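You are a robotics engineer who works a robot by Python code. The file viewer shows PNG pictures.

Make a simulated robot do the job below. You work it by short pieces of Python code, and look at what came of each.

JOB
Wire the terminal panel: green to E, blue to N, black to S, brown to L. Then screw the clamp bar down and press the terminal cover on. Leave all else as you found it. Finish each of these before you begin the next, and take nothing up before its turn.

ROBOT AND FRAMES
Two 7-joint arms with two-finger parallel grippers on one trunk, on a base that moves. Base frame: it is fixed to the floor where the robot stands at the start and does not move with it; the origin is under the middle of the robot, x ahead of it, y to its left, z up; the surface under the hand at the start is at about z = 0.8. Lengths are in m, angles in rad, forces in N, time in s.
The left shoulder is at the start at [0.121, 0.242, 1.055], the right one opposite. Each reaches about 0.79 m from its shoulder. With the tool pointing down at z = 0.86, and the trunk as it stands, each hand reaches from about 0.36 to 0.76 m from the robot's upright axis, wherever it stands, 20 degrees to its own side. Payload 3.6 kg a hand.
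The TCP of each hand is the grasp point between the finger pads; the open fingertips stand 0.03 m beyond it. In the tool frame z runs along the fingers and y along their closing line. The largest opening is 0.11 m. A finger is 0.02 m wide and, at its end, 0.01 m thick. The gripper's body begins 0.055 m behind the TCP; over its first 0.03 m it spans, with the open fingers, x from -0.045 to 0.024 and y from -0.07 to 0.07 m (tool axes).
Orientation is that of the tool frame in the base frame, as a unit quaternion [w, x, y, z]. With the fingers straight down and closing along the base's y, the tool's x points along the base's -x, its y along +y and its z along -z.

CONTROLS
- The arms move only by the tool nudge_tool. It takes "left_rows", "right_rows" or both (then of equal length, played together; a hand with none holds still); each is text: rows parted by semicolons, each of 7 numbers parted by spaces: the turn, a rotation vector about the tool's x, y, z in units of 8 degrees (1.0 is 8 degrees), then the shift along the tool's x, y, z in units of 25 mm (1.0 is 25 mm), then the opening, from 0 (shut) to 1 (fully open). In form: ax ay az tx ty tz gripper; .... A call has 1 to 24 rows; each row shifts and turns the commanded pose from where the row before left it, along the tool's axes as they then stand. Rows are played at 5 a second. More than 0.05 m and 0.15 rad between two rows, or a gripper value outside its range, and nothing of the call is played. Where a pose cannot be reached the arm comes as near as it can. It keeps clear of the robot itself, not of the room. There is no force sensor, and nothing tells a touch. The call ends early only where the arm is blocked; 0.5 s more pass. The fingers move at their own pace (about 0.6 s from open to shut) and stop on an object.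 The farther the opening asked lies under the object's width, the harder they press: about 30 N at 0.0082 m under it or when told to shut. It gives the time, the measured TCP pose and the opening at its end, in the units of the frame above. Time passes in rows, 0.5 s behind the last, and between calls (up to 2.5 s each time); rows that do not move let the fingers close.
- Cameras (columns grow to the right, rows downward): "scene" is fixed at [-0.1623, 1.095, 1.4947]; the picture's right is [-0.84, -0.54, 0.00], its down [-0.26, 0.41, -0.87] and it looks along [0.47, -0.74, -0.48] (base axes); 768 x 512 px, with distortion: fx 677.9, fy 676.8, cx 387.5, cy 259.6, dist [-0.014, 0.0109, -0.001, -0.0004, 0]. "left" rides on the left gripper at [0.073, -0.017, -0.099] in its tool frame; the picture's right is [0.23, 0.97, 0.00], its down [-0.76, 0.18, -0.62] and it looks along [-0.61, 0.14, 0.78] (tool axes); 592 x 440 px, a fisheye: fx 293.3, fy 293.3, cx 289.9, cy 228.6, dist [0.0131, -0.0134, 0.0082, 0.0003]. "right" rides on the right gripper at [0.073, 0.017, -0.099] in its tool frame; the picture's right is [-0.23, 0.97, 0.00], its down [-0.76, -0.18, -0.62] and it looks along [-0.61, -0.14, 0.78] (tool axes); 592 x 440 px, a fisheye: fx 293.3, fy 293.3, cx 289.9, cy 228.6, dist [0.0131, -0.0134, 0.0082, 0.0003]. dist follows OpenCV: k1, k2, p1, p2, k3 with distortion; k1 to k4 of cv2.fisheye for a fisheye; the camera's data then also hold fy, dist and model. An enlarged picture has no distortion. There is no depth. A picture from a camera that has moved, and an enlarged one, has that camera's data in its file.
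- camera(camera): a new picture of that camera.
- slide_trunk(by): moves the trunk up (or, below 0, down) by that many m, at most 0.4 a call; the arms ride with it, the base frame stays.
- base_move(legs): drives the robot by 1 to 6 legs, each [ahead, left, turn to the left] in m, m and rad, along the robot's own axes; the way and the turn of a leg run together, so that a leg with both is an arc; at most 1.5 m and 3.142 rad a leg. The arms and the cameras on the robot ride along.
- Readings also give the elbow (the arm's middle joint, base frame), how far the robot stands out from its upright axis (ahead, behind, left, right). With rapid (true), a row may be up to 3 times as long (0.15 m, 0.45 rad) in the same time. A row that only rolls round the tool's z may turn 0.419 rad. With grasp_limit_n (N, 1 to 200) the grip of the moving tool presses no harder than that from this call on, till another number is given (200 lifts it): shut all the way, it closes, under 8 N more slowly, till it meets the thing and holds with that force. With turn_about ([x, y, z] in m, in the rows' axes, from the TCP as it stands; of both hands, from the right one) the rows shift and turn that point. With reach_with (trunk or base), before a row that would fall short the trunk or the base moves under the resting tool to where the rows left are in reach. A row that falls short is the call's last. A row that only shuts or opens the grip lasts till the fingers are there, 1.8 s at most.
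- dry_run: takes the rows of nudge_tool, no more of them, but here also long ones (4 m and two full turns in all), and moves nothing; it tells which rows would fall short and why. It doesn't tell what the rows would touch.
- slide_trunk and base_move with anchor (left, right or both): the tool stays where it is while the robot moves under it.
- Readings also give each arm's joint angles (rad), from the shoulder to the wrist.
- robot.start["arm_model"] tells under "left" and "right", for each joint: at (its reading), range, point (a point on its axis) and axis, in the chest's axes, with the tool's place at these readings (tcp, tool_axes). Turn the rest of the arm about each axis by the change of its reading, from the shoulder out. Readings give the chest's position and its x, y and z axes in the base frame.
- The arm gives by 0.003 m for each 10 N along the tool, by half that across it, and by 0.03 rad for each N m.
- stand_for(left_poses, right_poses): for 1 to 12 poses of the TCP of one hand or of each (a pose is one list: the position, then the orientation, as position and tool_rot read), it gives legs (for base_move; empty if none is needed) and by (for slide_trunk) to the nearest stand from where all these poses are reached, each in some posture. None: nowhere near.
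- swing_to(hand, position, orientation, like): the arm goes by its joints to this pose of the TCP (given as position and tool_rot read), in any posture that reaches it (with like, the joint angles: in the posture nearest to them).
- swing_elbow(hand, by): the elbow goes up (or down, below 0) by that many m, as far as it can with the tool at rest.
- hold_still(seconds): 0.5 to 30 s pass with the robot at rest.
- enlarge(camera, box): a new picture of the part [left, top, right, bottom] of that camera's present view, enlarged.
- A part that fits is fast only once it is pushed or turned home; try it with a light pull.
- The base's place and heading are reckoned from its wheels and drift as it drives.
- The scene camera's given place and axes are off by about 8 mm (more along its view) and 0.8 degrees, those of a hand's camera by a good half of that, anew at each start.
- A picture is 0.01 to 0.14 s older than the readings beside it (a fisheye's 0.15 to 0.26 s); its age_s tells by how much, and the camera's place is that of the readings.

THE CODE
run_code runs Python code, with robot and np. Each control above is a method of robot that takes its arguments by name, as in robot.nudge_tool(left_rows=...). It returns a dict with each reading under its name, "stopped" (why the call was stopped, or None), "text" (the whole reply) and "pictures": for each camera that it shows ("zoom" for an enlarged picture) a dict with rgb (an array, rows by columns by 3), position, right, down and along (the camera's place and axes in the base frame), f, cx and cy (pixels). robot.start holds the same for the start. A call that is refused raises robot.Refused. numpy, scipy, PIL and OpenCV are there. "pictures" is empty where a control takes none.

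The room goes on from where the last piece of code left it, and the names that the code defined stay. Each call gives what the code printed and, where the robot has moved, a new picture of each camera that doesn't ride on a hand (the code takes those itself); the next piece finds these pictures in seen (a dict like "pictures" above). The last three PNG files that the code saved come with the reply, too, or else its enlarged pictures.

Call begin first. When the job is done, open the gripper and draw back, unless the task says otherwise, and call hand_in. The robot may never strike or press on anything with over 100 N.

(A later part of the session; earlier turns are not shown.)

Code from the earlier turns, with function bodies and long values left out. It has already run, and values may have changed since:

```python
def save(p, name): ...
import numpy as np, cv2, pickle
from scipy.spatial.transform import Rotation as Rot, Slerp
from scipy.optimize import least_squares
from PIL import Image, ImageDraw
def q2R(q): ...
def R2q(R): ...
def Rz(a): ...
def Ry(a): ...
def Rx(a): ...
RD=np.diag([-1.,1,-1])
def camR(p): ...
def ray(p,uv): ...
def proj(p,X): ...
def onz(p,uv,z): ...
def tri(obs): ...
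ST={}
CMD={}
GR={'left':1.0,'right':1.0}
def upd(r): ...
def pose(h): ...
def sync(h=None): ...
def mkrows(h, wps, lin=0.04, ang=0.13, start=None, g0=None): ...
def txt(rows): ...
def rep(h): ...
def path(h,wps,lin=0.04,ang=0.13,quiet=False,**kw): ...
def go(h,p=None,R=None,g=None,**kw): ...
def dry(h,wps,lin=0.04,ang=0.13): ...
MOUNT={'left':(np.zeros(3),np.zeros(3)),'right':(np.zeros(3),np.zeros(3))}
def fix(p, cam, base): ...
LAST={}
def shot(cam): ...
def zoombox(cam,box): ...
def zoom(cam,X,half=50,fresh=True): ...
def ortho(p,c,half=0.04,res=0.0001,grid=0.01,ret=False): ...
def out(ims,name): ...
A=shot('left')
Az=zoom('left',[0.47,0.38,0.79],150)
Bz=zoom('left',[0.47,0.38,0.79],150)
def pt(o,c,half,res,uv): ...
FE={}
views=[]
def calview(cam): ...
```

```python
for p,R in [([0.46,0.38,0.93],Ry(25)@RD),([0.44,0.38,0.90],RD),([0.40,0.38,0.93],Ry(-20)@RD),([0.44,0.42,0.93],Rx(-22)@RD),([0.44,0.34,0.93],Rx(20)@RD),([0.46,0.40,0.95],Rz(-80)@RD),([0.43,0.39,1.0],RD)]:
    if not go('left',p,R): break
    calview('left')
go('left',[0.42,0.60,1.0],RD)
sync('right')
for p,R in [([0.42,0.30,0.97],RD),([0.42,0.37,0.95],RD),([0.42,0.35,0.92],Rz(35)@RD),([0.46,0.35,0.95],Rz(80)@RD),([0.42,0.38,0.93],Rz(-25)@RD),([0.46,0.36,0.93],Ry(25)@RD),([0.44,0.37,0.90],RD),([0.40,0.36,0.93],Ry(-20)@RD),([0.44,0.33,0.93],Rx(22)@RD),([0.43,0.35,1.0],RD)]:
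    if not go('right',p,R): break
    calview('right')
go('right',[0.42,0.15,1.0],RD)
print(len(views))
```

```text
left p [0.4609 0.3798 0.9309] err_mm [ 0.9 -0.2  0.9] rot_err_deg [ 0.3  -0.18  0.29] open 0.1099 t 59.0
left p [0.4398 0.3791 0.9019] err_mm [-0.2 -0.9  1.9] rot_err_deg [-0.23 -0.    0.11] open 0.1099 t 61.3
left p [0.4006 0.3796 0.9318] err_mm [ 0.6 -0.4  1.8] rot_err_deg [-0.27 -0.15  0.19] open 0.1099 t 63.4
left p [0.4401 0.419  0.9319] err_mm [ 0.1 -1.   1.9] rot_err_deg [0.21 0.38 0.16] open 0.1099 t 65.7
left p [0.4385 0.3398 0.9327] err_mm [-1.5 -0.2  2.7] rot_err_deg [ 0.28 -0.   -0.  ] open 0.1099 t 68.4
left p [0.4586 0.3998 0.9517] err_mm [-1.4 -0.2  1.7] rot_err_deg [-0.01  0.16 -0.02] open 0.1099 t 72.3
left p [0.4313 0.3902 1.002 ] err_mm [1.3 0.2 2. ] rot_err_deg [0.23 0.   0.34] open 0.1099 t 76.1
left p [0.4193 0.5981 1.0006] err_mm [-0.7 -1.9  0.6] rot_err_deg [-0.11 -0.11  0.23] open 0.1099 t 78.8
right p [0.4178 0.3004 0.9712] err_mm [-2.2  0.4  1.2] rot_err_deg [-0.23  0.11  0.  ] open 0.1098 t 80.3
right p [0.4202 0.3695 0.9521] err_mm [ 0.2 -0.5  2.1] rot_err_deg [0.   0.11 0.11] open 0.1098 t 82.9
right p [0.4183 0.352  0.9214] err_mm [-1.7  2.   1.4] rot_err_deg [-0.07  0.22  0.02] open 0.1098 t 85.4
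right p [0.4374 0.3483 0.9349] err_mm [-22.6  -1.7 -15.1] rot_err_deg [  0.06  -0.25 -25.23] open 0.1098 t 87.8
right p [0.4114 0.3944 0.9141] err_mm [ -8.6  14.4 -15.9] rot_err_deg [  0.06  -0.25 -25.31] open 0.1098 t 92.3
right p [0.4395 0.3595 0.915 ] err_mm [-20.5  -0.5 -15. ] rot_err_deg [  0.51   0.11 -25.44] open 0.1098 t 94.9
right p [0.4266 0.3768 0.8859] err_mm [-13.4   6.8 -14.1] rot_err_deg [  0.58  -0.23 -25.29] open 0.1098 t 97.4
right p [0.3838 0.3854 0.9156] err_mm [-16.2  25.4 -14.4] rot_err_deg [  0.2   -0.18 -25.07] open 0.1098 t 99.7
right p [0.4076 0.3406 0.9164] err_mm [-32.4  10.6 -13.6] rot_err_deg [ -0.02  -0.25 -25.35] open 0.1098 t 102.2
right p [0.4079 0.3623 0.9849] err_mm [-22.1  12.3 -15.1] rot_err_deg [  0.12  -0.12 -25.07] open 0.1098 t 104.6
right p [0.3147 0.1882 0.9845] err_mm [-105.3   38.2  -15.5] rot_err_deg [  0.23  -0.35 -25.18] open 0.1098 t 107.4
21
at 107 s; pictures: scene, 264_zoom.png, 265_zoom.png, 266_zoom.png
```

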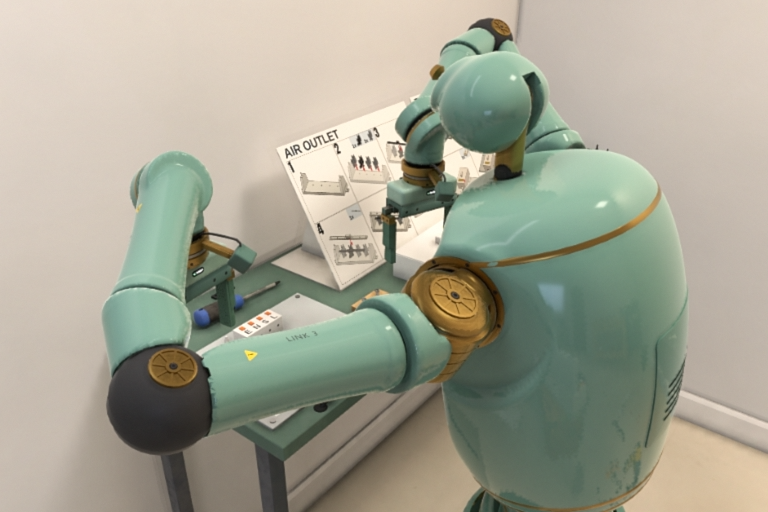

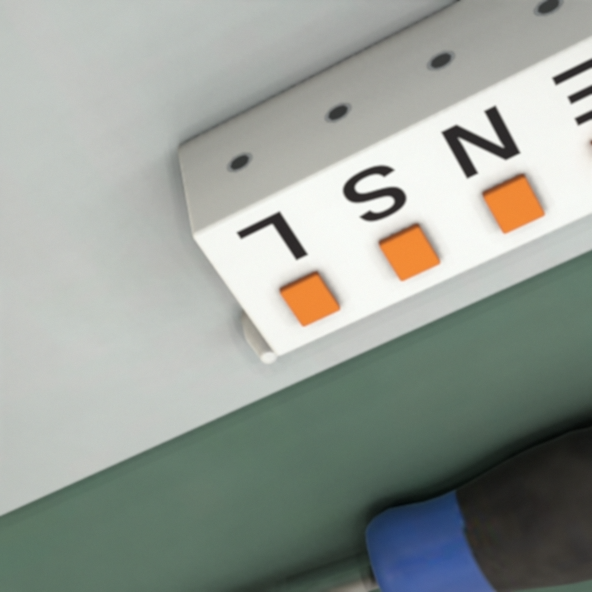

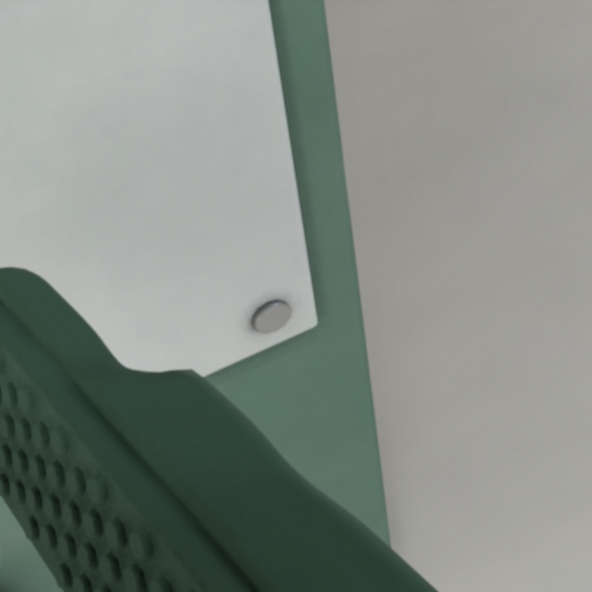

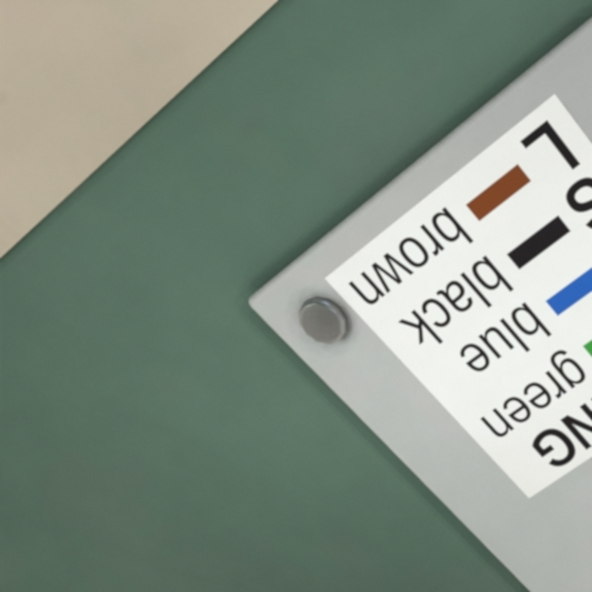

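```python
print(ST['text'])
class Off(Exception): pass
def perr(h):
    p,R=pose(h); pc,Rc=CMD[h]
    return np.linalg.norm(p-pc), np.degrees(np.linalg.norm(Rot.from_matrix(R@Rc.T).as_rotvec()))
def extra(r):
    return [l for l in r['text'].split('\n') if not any(l.startswith(k) for k in ('time_s','left_','right_','trunk travel','robot x','stands out','chest','left joints allow','right joints allow'))]
def path(h,wps,lin=0.04,ang=0.13,quiet=False,tol=0.008,atol=2.5,**kw):
    rows,poses=mkrows(h,wps,lin,ang)
    for i in range(0,len(rows),24):
        r=upd(robot.nudge_tool(**{h+'_rows':txt(rows[i:i+24])},**kw))
        j=min(len(rows),i+24)-1
        CMD[h]=poses[j][:2]; GR[h]=poses[j][2]
        ex=extra(r)
        if ex: print('NOTE',ex)
        e=perr(h)
        if r['stopped'] or e[0]>tol or e[1]>atol or any('short' in l for l in ex):
            print('STOPPED',r['stopped']); rep(h); sync(h); raise Off(h)
    if not quiet: rep(h)
    return True
sync('right')
go('right',[0.42,0.15,1.0],RD)
print(ST['text'])
```

```text
time_s: 107.4
left_position: [0.4192, 0.5991, 1.0008]
left_tool_rot: [0.0, -0.003, 1.0, 0.001]
left_opening: 0.1099
left_joint angles: [2.309, 1.267, -1.62, 2.14, 2.737, -2.297, 1.756]
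left_elbow: [0.2259, 0.7992, 1.1106]
right_position: [0.3147, 0.1882, 0.9845]
right_tool_rot: [0.003, 0.218, 0.976, 0.002]
right_opening: 0.1098
right_joint angles: [2.597, 0.485, -1.758, 2.391, -1.403, 1.473, -1.386]
right_elbow: [0.3329, -0.0919, 1.2541]
right joints allow a turn about the tool's z of: [4.538, -1.571]
trunk travel left (down, up): [-0.178, 0.585]
robot x, y, heading: [-0.0024, 0.2695, -0.002]
stands out: [0.475, 0.282, 0.597, 0.427]
chest position: [0.1001, 0.2692, 1.0646]
chest axes: [[0.9605, 0.0003, -0.2782], [-0.0004, 1.0, -0.0002], [0.2782, 0.0003, 0.9605]]
right p [0.4215 0.1472 1.0002] err_mm [ 1.5 -2.8  0.2] rot_err_deg [0.23 0.23 0.11] open 0.1098 t 111.2
time_s: 111.2
left_position: [0.419, 0.5991, 1.001]
left_tool_rot: [0.0, -0.003, 1.0, 0.001]
left_opening: 0.1099
left_joint angles: [2.309, 1.267, -1.62, 2.14, 2.738, -2.297, 1.756]
left_elbow: [0.2266, 0.8013, 1.1108]
right_position: [0.4215, 0.1472, 1.0002]
right_tool_rot: [-0.002, -0.001, 1.0, 0.002]
right_opening: 0.1098
right_joint angles: [2.564, 0.602, -1.911, 2.1, -1.511, 1.651, -2.299]
right_elbow: [0.3294, -0.1244, 1.2323]
right joints allow a turn about the tool's z of: [5.411, -0.698]
trunk travel left (down, up): [-0.178, 0.585]
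robot x, y, heading: [-0.0024, 0.2695, -0.002]
stands out: [0.481, 0.282, 0.597, 0.465]
chest position: [0.0999, 0.2693, 1.0647]
chest axes: [[0.9606, 0.0002, -0.278], [-0.0003, 1.0, -0.0002], [0.278, 0.0003, 0.9606]]
at 111 s; pictures: scene
```

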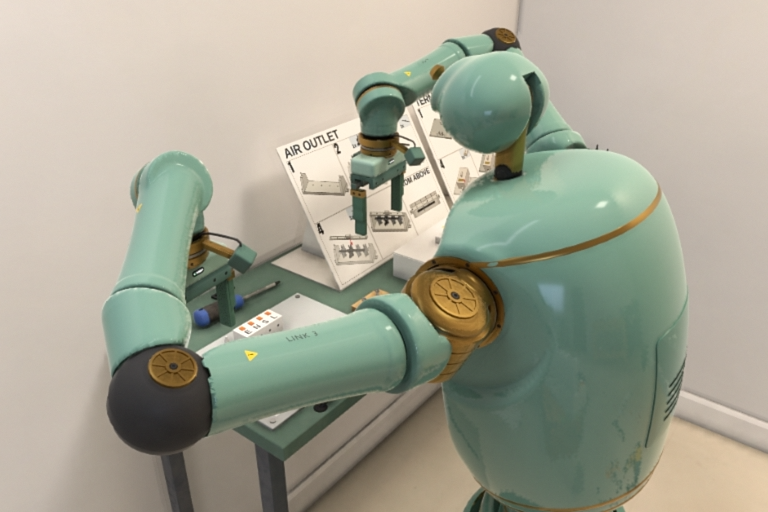

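```python
def refix(q):
    p=dict(q['raw']); p['rgb']=q['rgb']; return fix(p,q['cam'],q['base'])
def gray(im): return cv2.cvtColor(im,cv2.COLOR_RGB2GRAY).astype(np.float32)
HALF={'W':0.02,'A':0.02,'pR':0.0055,'pL':0.0055,'E':0.0075,'L':0.0075,'cFL':0.007,'cNR':0.007}
RES=0.0001
def match(p,X,T,search):
    h=T.shape[0]*RES/2
    im=gray(ortho(p,X,h+search,RES,0))
    m=cv2.matchTemplate(im,T,cv2.TM_CCOEFF_NORMED); _,mx,_,(u,v)=cv2.minMaxLoc(m)
    if 0<u<m.shape[1]-1 and 0<v<m.shape[0]-1:
        du=0.5*(m[v,u-1]-m[v,u+1])/(m[v,u-1]-2*m[v,u]+m[v,u+1]); dv=0.5*(m[v-1,u]-m[v+1,u])/(m[v-1,u]-2*m[v,u]+m[v+1,u])
    else: return None,0
    c=(m.shape[0]-1)/2
    Y=np.array([X[0]-(v+dv-c)*RES,X[1]-(u+du-c)*RES,X[2]])
    return proj(p,Y),mx
# use letters rather than raised buttons for the block features
ref=views[1]
out([ortho(ref['z'][n],FE[n],0.02,0.0001,0.01) for n in ['W','A','E','L'] if n in ref['z']],'a.png')
out([ortho(ref['z'][n],FE[n],0.02,0.0001,0.01) for n in ['pR','pL','cFL','cNR'] if n in ref['z']],'b.png')
print([list(v['z']) for v in views])
```

```text
[['W', 'A', 'pR', 'pL', 'E', 'L', 'cFL', 'cNR'], ['W', 'A', 'pR', 'pL', 'E', 'L', 'cFL'], ['A', 'pR', 'pL', 'E', 'L', 'cFL'], ['W', 'A', 'pR', 'pL', 'E', 'L', 'cFL', 'cNR'], ['W', 'A', 'pR', 'pL', 'E', 'L', 'cNR'], ['W', 'A', 'pR', 'pL', 'E', 'L', 'cFL'], ['A', 'pR', 'pL', 'E', 'L', 'cFL'], ['W', 'A', 'pR', 'pL', 'E', 'L', 'cFL'], ['W', 'A', 'pR', 'pL', 'E', 'L', 'cFL'], ['W', 'pR', 'pL', 'E', 'L', 'cFL', 'cNR'], ['W', 'A', 'pR', 'pL', 'E', 'L', 'cFL'], ['W', 'A', 'pR', 'pL', 'E', 'L', 'cFL', 'cNR'], ['W', 'A', 'pR', 'pL', 'E', 'L', 'cFL', 'cNR'], ['W', 'A', 'pR', 'pL', 'E', 'L', 'cFL'], ['A', 'pR', 'pL', 'E', 'L', 'cFL'], ['W', 'A', 'pR', 'pL', 'E', 'L', 'cFL', 'cNR'], ['W', 'A', 'pR', 'pL', 'E', 'L', 'cFL', 'cNR'],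 ['W', 'A', 'pR', 'pL', 'E', 'L', 'cFL', 'cNR'], ['W', 'A', 'pR', 'pL', 'E', 'L', 'cFL', 'cNR'], ['W', 'A', 'pR', 'pL', 'E', 'L', 'cFL', 'cNR'], ['W', 'A', 'pR', 'pL', 'E', 'L', 'cFL', 'cNR']]
at 111 s; pictures: a.png, b.png
```

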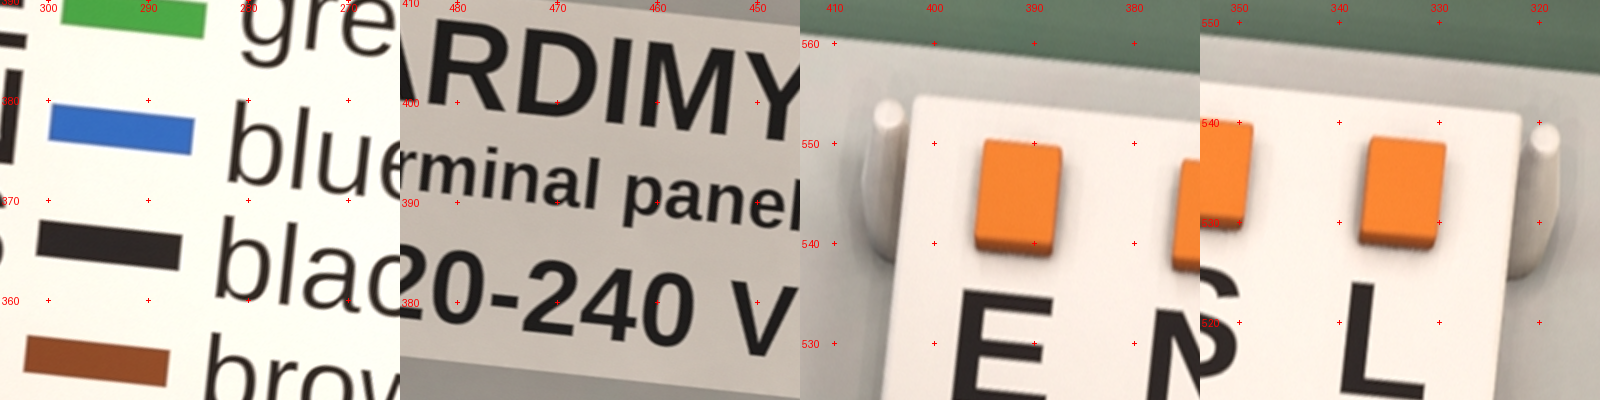

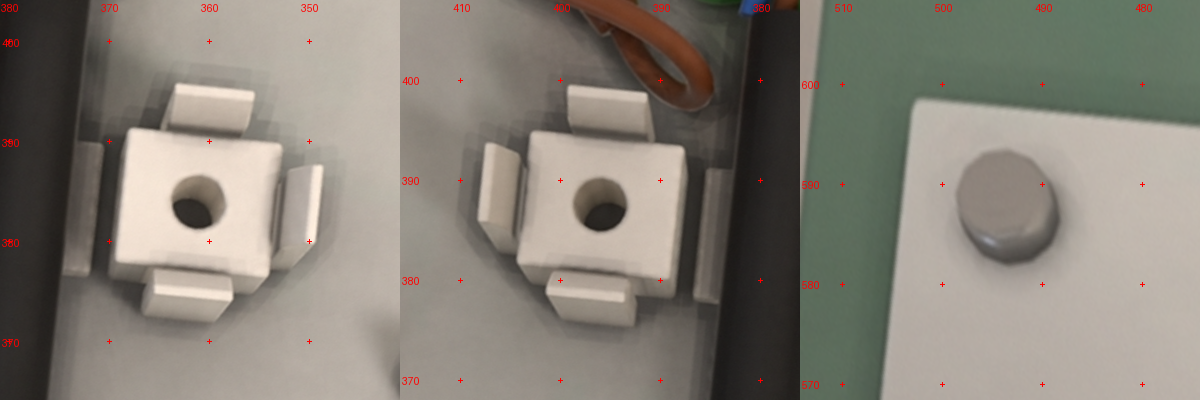

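```python
def reheight(p,X,z): return onz(p,proj(p,X),z)
F={'W1':['W',np.array([0.378,0.290,0.8104]),0.010],'W2':['W',np.array([0.365,0.275,0.8104]),0.010],
   'A1':['A',reheight(ref['z']['A'],[0.392,0.472,0.825],0.81),0.010],'A2':['A',reheight(ref['z']['A'],[0.390,0.456,0.825],0.81),0.010],
   'E':['E',reheight(ref['z']['E'],[0.528,0.393,0.839],0.838),0.0075],'L':['L',reheight(ref['z']['L'],[0.518,0.336,0.8451],0.838),0.0075],
   'pR':['pR',FE['pR'].copy(),0.005],'pL':['pL',FE['pL'].copy(),0.005]}
REFUV={n:proj(ref['z'][f[0]],f[1]) for n,f in F.items()}
def collect(search,thr):
    obs=[]
    for n,(k,X,h) in F.items():
        rz=refix(ref['z'][k]); X0=onz(rz,REFUV[n],X[2]); T=gray(ortho(rz,X0,h,RES,0)); TEMPL[n]=T
        for i,v in enumerate(views):
            if k not in v['z']: continue
            uv,s=match(refix(v['z'][k]),X,T,search)
            if uv is not None and s>(thr if n[0]!='p' else thr-0.12): obs.append((i,n,uv,s))
    return obs
TEMPL={}
def solve(obs,pervw=False,sp=0.0005,sr=0.001):
    names=list(F); nv=len(views)
    def unpack(x):
        M={'left':(x[0:3],x[3:6]),'right':(x[6:9],x[9:12])}
        P={n:x[12+3*i:15+3*i] for i,n in enumerate(names)}
        D=x[12+3*len(names):].reshape(-1,6) if pervw else np.zeros((nv,6))
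        return M,P,D
    pre=[(i,n,uv,views[i]['z'][F[n][0]]) for i,n,uv,s in obs]
    pre=[(i,n,uv,z['base'],camR(z['raw']),np.array(z['raw']['position']),z['f'],z['cx'],z['cy'],z['cam']) for i,n,uv,z in pre]
    def res(x):
        M,P,D=unpack(x); o=[]
        RR=[Rot.from_rotvec(M[v['cam']][1]+D[i,3:]).as_matrix() for i,v in enumerate(views)]
        for i,n,uv,Rb,Rc,p0,f,cx,cy,cam in pre:
            Rw=Rb@RR[i]@Rb.T@Rc; c=(P[n]-(p0+Rb@(M[cam][0]+D[i,:3])))@Rw
            e=(c[:2]/c[2]*f+[cx,cy]-uv)/f*c[2]
            o+=list(e/(0.00006 if pervw else 0.0005)/(3 if n[0]=='p' else 1))
        o+=list(x[[0,1,2,6,7,8]]/0.004)+list(x[[3,4,5,9,10,11]]/0.008)
        if pervw: o+=list((D[:,:3]/sp).ravel())+list((D[:,3:]/sr).ravel())
        return np.array(o)
    x0=np.concatenate([*MOUNT['left'],*MOUNT['right']]+[F[n][1] for n in names]+([np.zeros(6*nv)] if pervw else []))
    s=least_squares(res,x0,loss='soft_l1',x_scale=0.001)
    M,P,D=unpack(s.x); r_=res(s.x)[:2*len(obs)]
    print('n',len(obs),'rms',np.sqrt(np.mean(r_**2)),'med',np.median(abs(r_)))
    for c in M: MOUNT[c]=(M[c][0].copy(),M[c][1].copy()); print(c,M[c][0]*1e3,np.degrees(M[c][1]))
    for n in names: F[n][1]=P[n].copy()
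    return D,s
for search in [0.012,0.005]:
    obs=collect(search,0.75); solve(obs)
obs=collect(0.003,0.85); D,s=solve(obs,True)
for n in F: print(n,F[n][1])
print(np.hstack([D[:,:3]*1e3,np.degrees(D[:,3:])]).round(2))
```

```text
n 148 rms 1.0562711199816193 med 0.5695222556853122
left [ 1.2491 -4.6837 -2.3524] [-0.1979  0.2642  0.0195]
right [-2.9167 -5.4369  5.401 ] [ 0.0366 -0.0463  0.3653]
n 149 rms 1.0551932664073513 med 0.5624263214064822
left [ 1.2262 -4.6596 -2.3623] [-0.1886  0.2665  0.0582]
right [-2.7957 -5.3357  5.3806] [ 0.0767 -0.0755  0.3606]
n 147 rms 0.3856008941711017 med 0.1995671082014779
left [ 0.8928 -4.0276 -2.9138] [-0.0566  0.2597  0.127 ]
right [-3.3479 -5.2927  5.028 ] [ 0.0772 -0.06    0.4428]
W1 [0.3735 0.2903 0.8054]
W2 [0.3603 0.2751 0.8054]
A1 [0.3907 0.4818 0.8052]
A2 [0.3885 0.4644 0.8053]
E [0.5256 0.3952 0.8355]
L [0.5205 0.3361 0.8355]
pR [0.3802 0.3622 0.8187]
pL [0.3843 0.3985 0.8188]
[[-1.22 -0.44 -0.88  0.04  0.    0.01]
 [ 1.02  0.    0.08 -0.01  0.   -0.03]
 [ 0.32  0.55  0.17 -0.02  0.02 -0.01]
 [-0.33  0.21 -1.06  0.   -0.03  0.07]
 [-0.35  0.01  1.01 -0.    0.01  0.04]
 [-0.18  0.4  -0.54 -0.04 -0.02 -0.04]
 [ 0.23 -0.34  0.44  0.01  0.01 -0.  ]
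 [ 0.21 -0.44 -0.56  0.02  0.02 -0.03]
 [ 0.24 -0.2   0.78  0.01  0.01  0.07]
 [-0.23 -0.09  0.11  0.02 -0.01 -0.05]
 [ 0.09  0.33  0.04 -0.06 -0.02  0.  ]
 [ 0.2  -0.06  0.44  0.07  0.04 -0.02]
 [-0.6  -0.18 -0.74  0.05 -0.03 -0.06]
 [-0.02 -0.76  0.39  0.02 -0.03  0.02]
 [-0.39 -0.03 -0.87  0.   -0.01 -0.03]
 [-0.05 -0.06 -0.48  0.01 -0.02  0.03]
 [ 0.14  0.12 -0.63 -0.07 -0.03 -0.01]
 [ 1.27  0.73  0.27  0.02  0.08  0.  ]
 [ 0.03  0.09  0.24 -0.07  0.04  0.01]
 [-0.11 -0.6   0.32 -0.05 -0.02  0.01]
 [ 0.02  1.25  0.33 -0.01  0.02  0.07]]
at 111 s; pictures: none, as the robot has not moved
```

```python
def adjust(q,d):
    # extra pose correction d (6) in the base camera frame
    cam=q['cam']; old=MOUNT[cam]; MOUNT[cam]=(old[0]+d[:3],old[1]+d[3:])
    o=refix(q); MOUNT[cam]=old; return o
for i,v in enumerate(views):
    v['c']={k:adjust(z,D[i]) for k,z in v['z'].items()}; v['fc']=adjust(v['full'],D[i])
def plane(p,c,er,eu,hw,hh=None,res=0.0001,grid=0.01,lab=None):
    hh=hh or hw; nw=int(round(2*hw/res)); nh=int(round(2*hh/res))
    a=(np.arange(nw)-(nw-1)/2)*res; b=-(np.arange(nh)-(nh-1)/2)*res
    P=np.array(c)+a[None,:,None]*np.array(er)+b[:,None,None]*np.array(eu)
    uv=proj(p,P.reshape(-1,3)).reshape(nh,nw,2).astype(np.float32)
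    im=cv2.remap(p['rgb'],uv[...,0],uv[...,1],cv2.INTER_CUBIC)
    if grid:
        r0,u0,sr,su=lab if lab is not None else (0,0,1,1)
        im=Image.fromarray(im); d=ImageDraw.Draw(im)
        xs=np.arange(np.ceil((r0-hw)/grid),np.floor((r0+hw)/grid)+1)*grid; ys=np.arange(np.ceil((u0-hh)/grid),np.floor((u0+hh)/grid)+1)*grid
        for y in ys:
            v=-su*(y-u0)/res+(nh-1)/2; d.text((2,v-5),'%g'%round(y*1e3,1),fill=(255,0,0))
            for x in xs:
                u=sr*(x-r0)/res+(nw-1)/2; d.line([u-2,v,u+2,v],fill=(255,0,0)); d.line([u,v-2,u,v+2],fill=(255,0,0))
        for x in xs:
            u=sr*(x-r0)/res+(nw-1)/2; d.text((u-8,2),'%g'%round(x*1e3,1),fill=(255,0,0))
        im=np.array(im)
    return im
YAW=-5.7; O=(F['pR'][1]+F['pL'][1])/2; O[2]=0.8053
def setP():
    global RP,EU,EV,EZ
    RP=Rz(YAW); EU,EV,EZ=RP.T
setP()
def W(u,v=None,w=None):
    x=np.array(u if v is None else [u,v,w],float); return O+(x*1e-3)@RP.T
def Pn(X): return (np.array(X)-O)@RP*1e3
def top(p,u,v,w,half=20,res=0.1,grid=10,hh=None):
    return plane(p,W(u,v,w),-EV,EU,half*1e-3,(hh or half)*1e-3,res*1e-3,grid*1e-3,(v*1e-3,u*1e-3,-1,1))
def front(p,u,v,w,half=20,res=0.1,grid=10,hh=None):
    return plane(p,W(u,v,w),-EV,EZ,half*1e-3,(hh or half)*1e-3,res*1e-3,grid*1e-3,(v*1e-3,w*1e-3,-1,1))
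def side(p,u,v,w,half=20,res=0.1,grid=10,hh=None):
    return plane(p,W(u,v,w),EU,EZ,half*1e-3,(hh or half)*1e-3,res*1e-3,grid*1e-3,(u*1e-3,w*1e-3,1,1))
for n in F: print(n,Pn(F[n][1]))
v=views[1]
out([top(v['c']['L'],150,-20,30.2,35,0.1,10),top(v['c']['E'],150,20,30.2,35,0.1,10)],'a.png')
out([top(v['c']['pR'],0,-18,13.5,35,0.1,10),top(v['c']['pL'],0,18,13.5,35,0.1,10)],'b.png')
out([top(v['fc'],90,0,0,160,0.35,20)],'c.png')
```

```text
W1 [  0.1928 -90.5033   0.0763]
W2 [ -11.4346 -106.9523    0.1279]
A1 [ -1.677  101.7953  -0.0512]
A2 [-2.106  84.194  -0.0413]
E [141.1314  28.9917  30.2354]
L [141.9266 -30.3636  30.206 ]
pR [ -0.2156 -18.2423  13.4318]
pL [ 0.2156 18.2423 13.5427]
at 111 s; pictures: a.png, b.png, c.png
```

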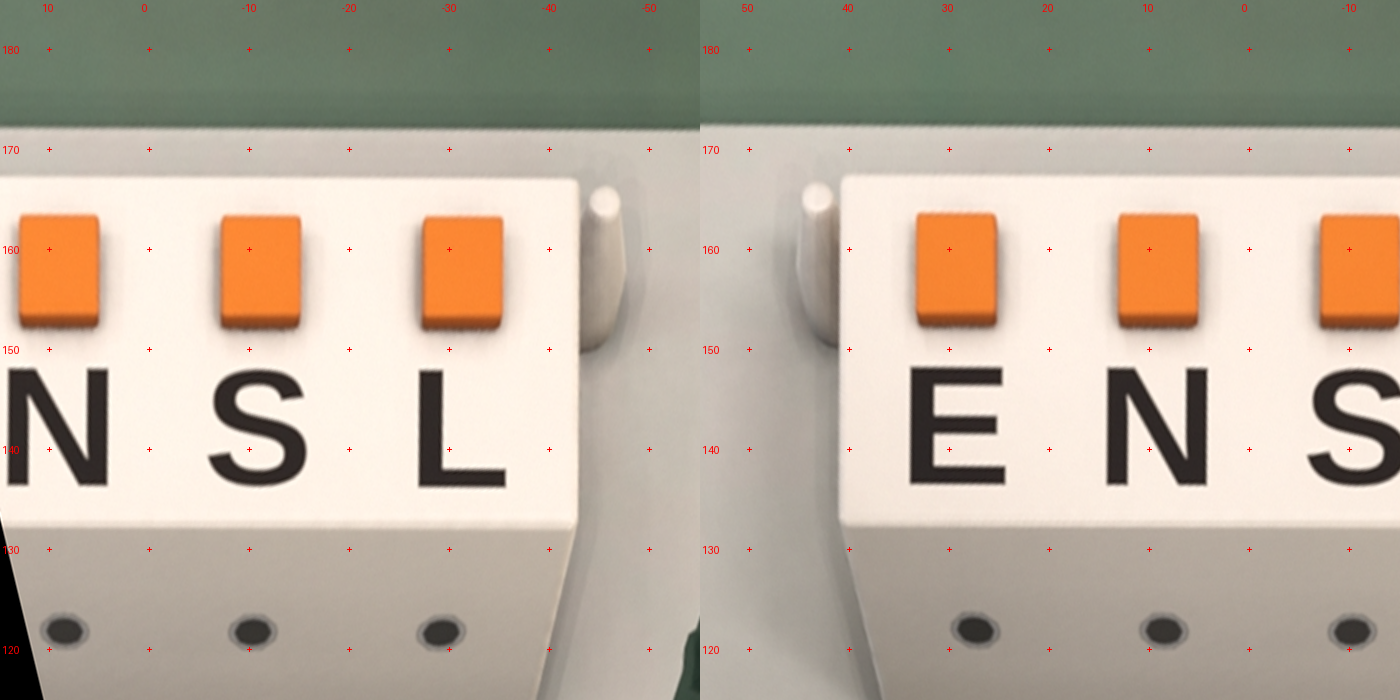

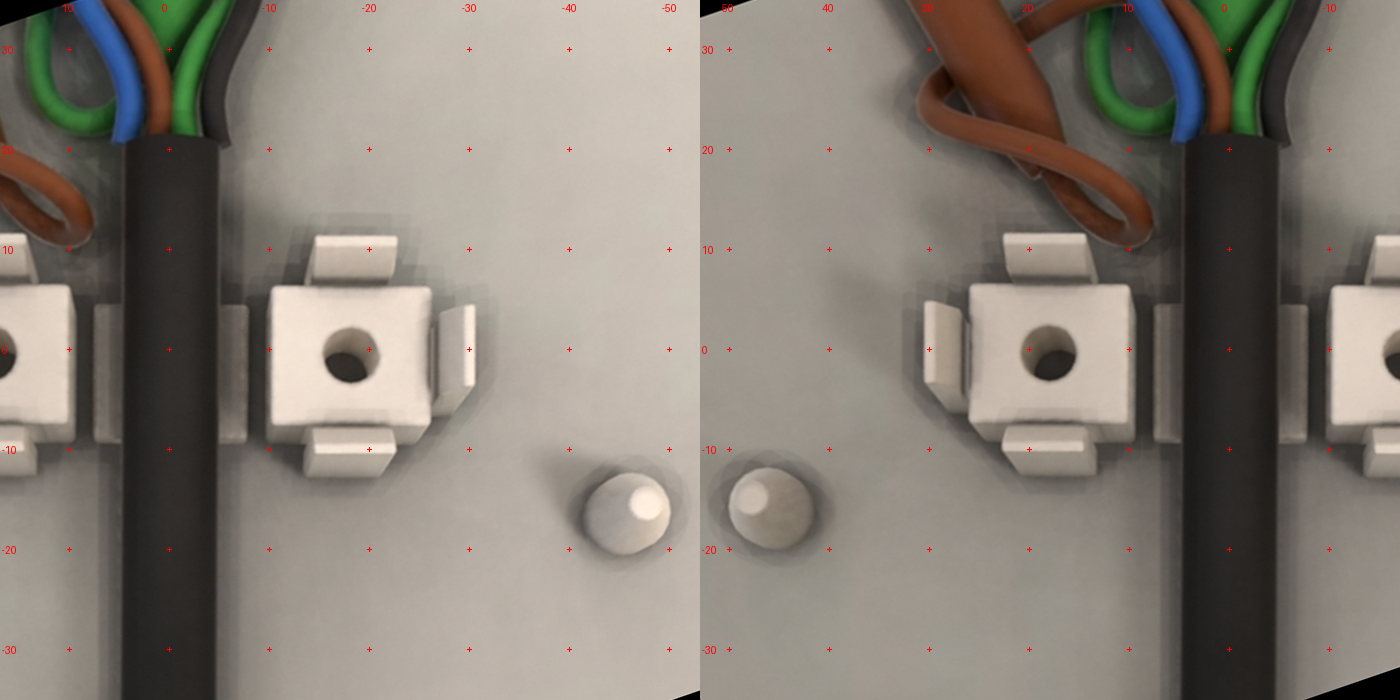

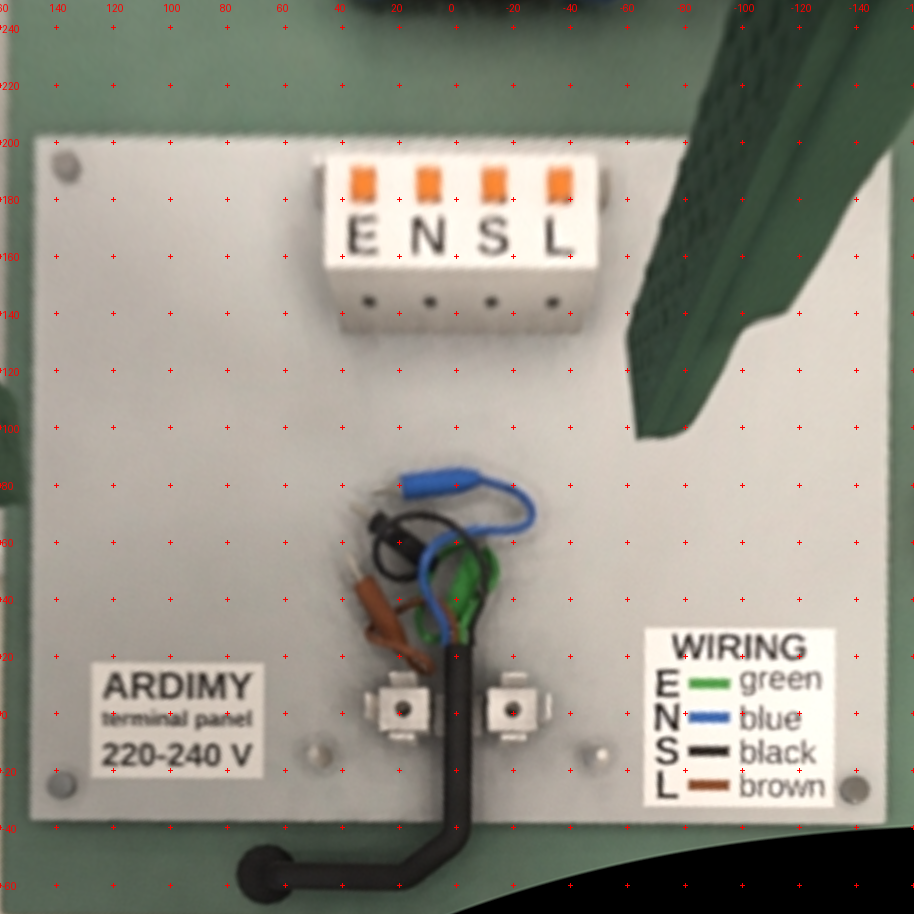

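```python
O=W(-0.4,-0.1,0); YAW=-6.05; setP()
for n in F: print(n,Pn(F[n][1]))
out([front(views[5]['c']['E'],132.8,20,15,25,0.08,5,18),front(views[5]['c']['L'],132.8,-20,15,25,0.08,5,18)],'a.png')
out([front(views[6]['c']['E'],132.8,20,15,25,0.08,5,18),front(views[6]['c']['L'],132.8,-20,15,25,0.08,5,18)],'b.png')
out([top(views[4]['c']['E'],145,20,30.2,25,0.08,5),top(views[4]['c']['L'],145,-20,30.2,25,0.08,5)],'c.png')
```

```text
W1 [  1.1451 -90.398    0.0763]
W2 [ -10.3817 -106.9177    0.1279]
A1 [ -1.8994 101.8856  -0.0512]
A2 [-2.2209 84.282  -0.0413]
E [141.351   29.9558  30.2354]
L [142.5088 -29.3936  30.206 ]
pR [  0.2952 -18.1409  13.4318]
pL [ 0.5035 18.3457 13.5427]
at 111 s; pictures: a.png, b.png, c.png
```

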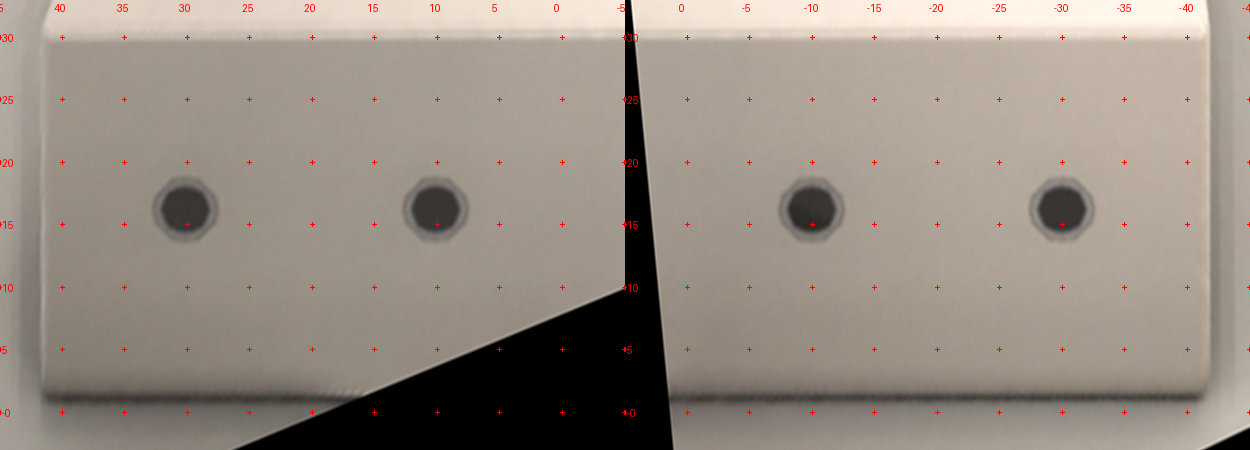

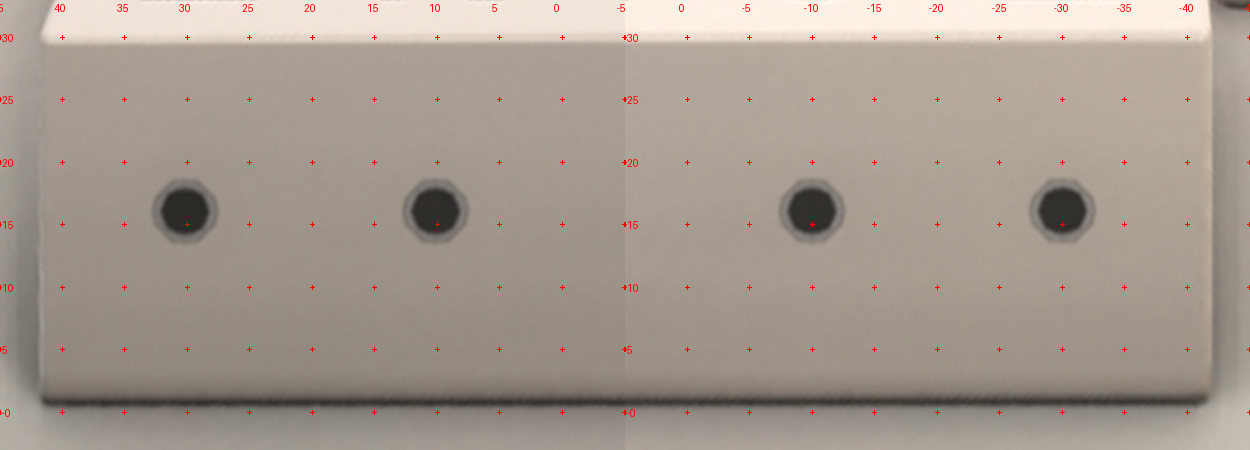

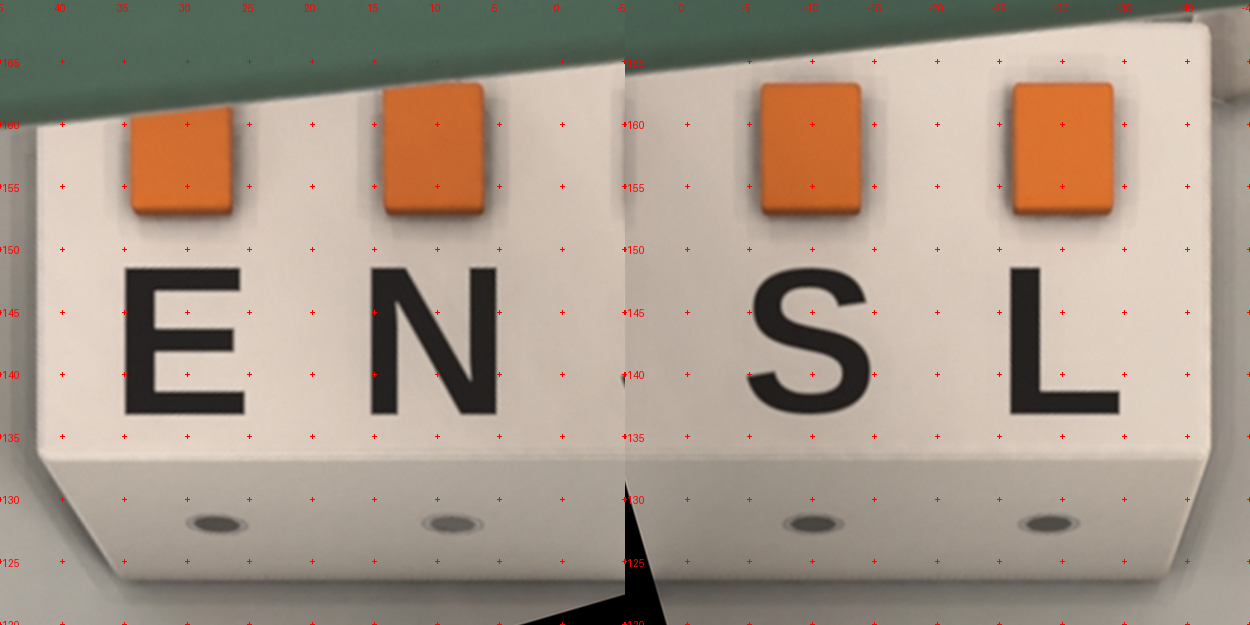

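```python
rv=views[1]['c']; r5=views[5]['c']
MARK={}
def addmark(n,p,c,er,eu,h,wt=1):
    MARK[n]=dict(c=np.array(c),er=er,eu=eu,h=h,wt=wt,T=gray(plane(p,c,er,eu,h,h,RES,0)))
addmark('W1',rv['W'],W(1,-90,0.1),-EV,EU,0.008); addmark('W2',rv['W'],W(-10,-107,0.1),-EV,EU,0.008)
addmark('A1',rv['A'],W(-2,102,0),-EV,EU,0.008); addmark('A2',rv['A'],W(-2,84,0),-EV,EU,0.008)
for n,v_,k in [('E',30,'E'),('N',10,'E'),('S',-10,'L'),('L',-30,'L')]:
    addmark(n,r5[k],W(142.7,v_,30.22),-EV,EU,0.0072)
addmark('pR',rv['pR'],W(0,-18.1,13.5),-EV,EU,0.005,0.3); addmark('pL',rv['pL'],W(0,18.1,13.5),-EV,EU,0.005,0.3)
def matchm(p,m,search):
    im=gray(plane(p,m['c'],m['er'],m['eu'],m['h']+search,None,RES,0))
    mm=cv2.matchTemplate(im,m['T'],cv2.TM_CCOEFF_NORMED); _,mx,_,(u,v)=cv2.minMaxLoc(mm)
    if not(0<u<mm.shape[1]-1 and 0<v<mm.shape[0]-1): return None,0
    du=0.5*(mm[v,u-1]-mm[v,u+1])/(mm[v,u-1]-2*mm[v,u]+mm[v,u+1]); dv=0.5*(mm[v-1,u]-mm[v+1,u])/(mm[v-1,u]-2*mm[v,u]+mm[v+1,u])
    c=(mm.shape[0]-1)/2
    return proj(p,m['c']+(u+du-c)*RES*m['er']-(v+dv-c)*RES*m['eu']),mx
ADJ={'left':np.zeros(6),'right':np.zeros(6)}
GROUPS=[(['W1','W2'],50),(['A1','A2'],50),(['E','N'],55),(['S','L'],55),(['pR','pL'],60)]
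def locate(cam,verbose=True,groups=None,settle=0.5):
    if settle: upd(robot.hold_still(seconds=settle))
    s=shot(cam); obs=[]
    for g,half in (groups or GROUPS):
        X=np.mean([MARK[n]['c'] for n in g],0); u=proj(s,X)
        if not(15<u[0]<577 and 10<u[1]<320 and np.hypot(u[0]-290,u[1]-228)<310): continue
        us=np.array([proj(s,MARK[n]['c']+a*MARK[n]['h']*1.3*MARK[n]['er']+b*MARK[n]['h']*1.3*MARK[n]['eu']) for n in g for a in(-1,1) for b in(-1,1)])
        half=max(50,np.abs(us-u).max()+4)
        if half>200: continue
        z=zoom(cam,X,half,fresh=False)
        for n in g:
            uv,sc_=matchm(z,MARK[n],0.003)
            if uv is not None and sc_>(0.9 if n[0]!='p' else 0.75): obs.append((n,z,uv))
    def res(d):
        o=[]
        for n,z,uv in obs:
            a=adjust(z,d); dist=(MARK[n]['c']-a['position'])@a['along']
            o+=list((proj(a,MARK[n]['c'])-uv)/a['f']*dist/0.00006*MARK[n]['wt'])
        return np.array(o+list(d[:3]/0.0006)+list(d[3:]/0.0008))
    so=least_squares(res,np.zeros(6),loss='soft_l1',x_scale=0.001); ADJ[cam]=so.x
    LOC[cam]=adjust(s,so.x)
    if verbose: print('loc',cam,[o[0] for o in obs],'d',(so.x[:3]*1e3).round(2),np.degrees(so.x[3:]).round(2),'rms %.2f'%(np.sqrt(np.mean(so.fun[:-6]**2))*0.06 if obs else -1))
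    return LOC[cam]
LOC={}
def look(cam,X,half=50):
    return adjust(zoom(cam,X,half,fresh=False),ADJ[cam])
def TR(yaw=0,pitch=0,roll=0): return RP@Rz(yaw)@Ry(pitch)@Rx(roll)@RD
go('left',W(70,0,75),TR(0,0))
locate('left'); a=look('left',W(50,5,5),75)
go('left',W(60,0,75),TR(0,28))
locate('left'); b=look('left',W(50,5,5),75)
out([top(a,50,5,5,45,0.12),top(b,50,5,5,45,0.12)],'a.png')
```

```text
left p [0.4493 0.3745 0.8803] err_mm [-2.17  1.57 -0.  ] rot_err_deg [0.37 0.44 0.43] open 0.1099 t 115.6
loc left ['W1', 'W2', 'A1', 'A2', 'E', 'N', 'S', 'L', 'pR', 'pL'] d [ 0.17 -1.5  -0.72] [0.01 0.06 0.11] rms 0.05
left p [0.4415 0.373  0.8823] err_mm [-0.02 -0.98  2.  ] rot_err_deg [-0.05  0.05  0.16] open 0.1099 t 118.1
loc left ['W1', 'W2', 'A1', 'A2', 'pR', 'pL'] d [-0.3  -0.06  0.39] [ 0.    0.   -0.08] rms 0.02
at 119 s; pictures: scene, a.png
```

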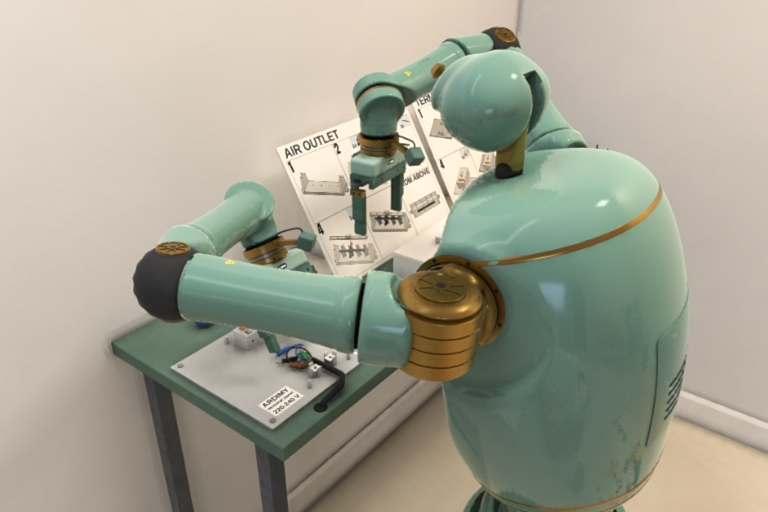

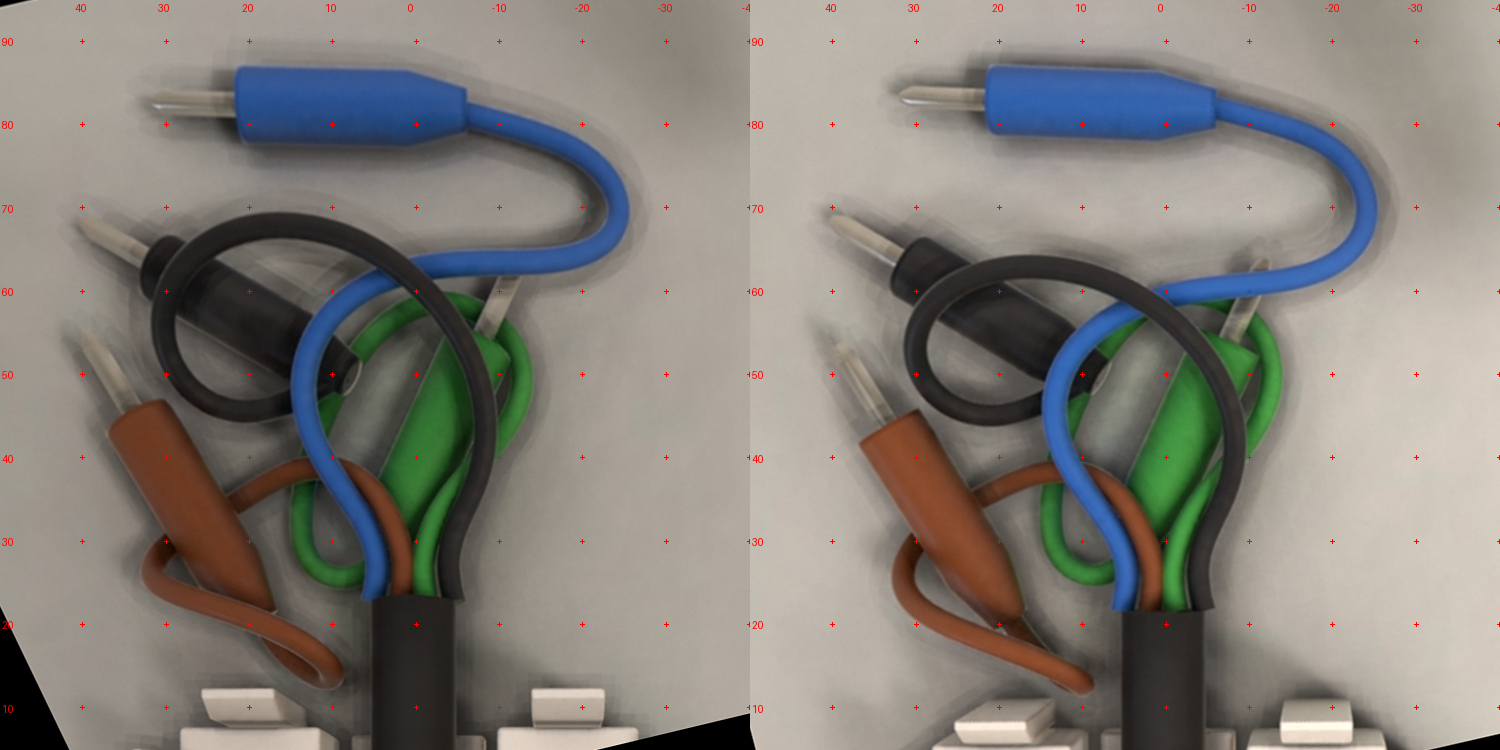

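```python
go('left',W(70,0,75),TR(0,0),0.12)
go('right',W(70,-190,90),TR(35,0))
go('right',W(70,-150,50),TR(35,0,15))
locate('right'); locate('left')
a=look('right',W(50,0,15),50); b=look('right',W(70,0,65),60); c=look('left',W(70,0,55),60)
out([LOC['right'],LOC['left']],'a.png')
out([side(a,55,0,15,45,0.1,10,30)],'b.png')
out([side(b,70,0,70,40,0.12,10),front(c,60,0,70,40,0.12,10)],'c.png')
```

```text
left p [0.451  0.3732 0.8819] err_mm [-0.47  0.27  1.6 ] rot_err_deg [ 0.11 -0.01  0.09] open 0.0128 t 123.6
right p [0.4299 0.1806 0.8963] err_mm [-1.54 -3.39  1.  ] rot_err_deg [0.08 0.14 0.01] open 0.1098 t 125.1
right p [0.435  0.2214 0.8549] err_mm [-0.66 -2.37 -0.4 ] rot_err_deg [0.06 0.04 0.13] open 0.1098 t 126.3
loc right ['W1', 'W2', 'A2', 'pR', 'pL'] d [-0.64 -0.56  0.88] [ 0.01  0.01 -0.04] rms 0.04
loc left ['W1', 'W2', 'A1', 'A2', 'pR', 'pL'] d [-0.44 -0.64  0.57] [ 0.   -0.01  0.  ] rms 0.01
at 129 s; pictures: scene, a.png, b.png, c.png
```

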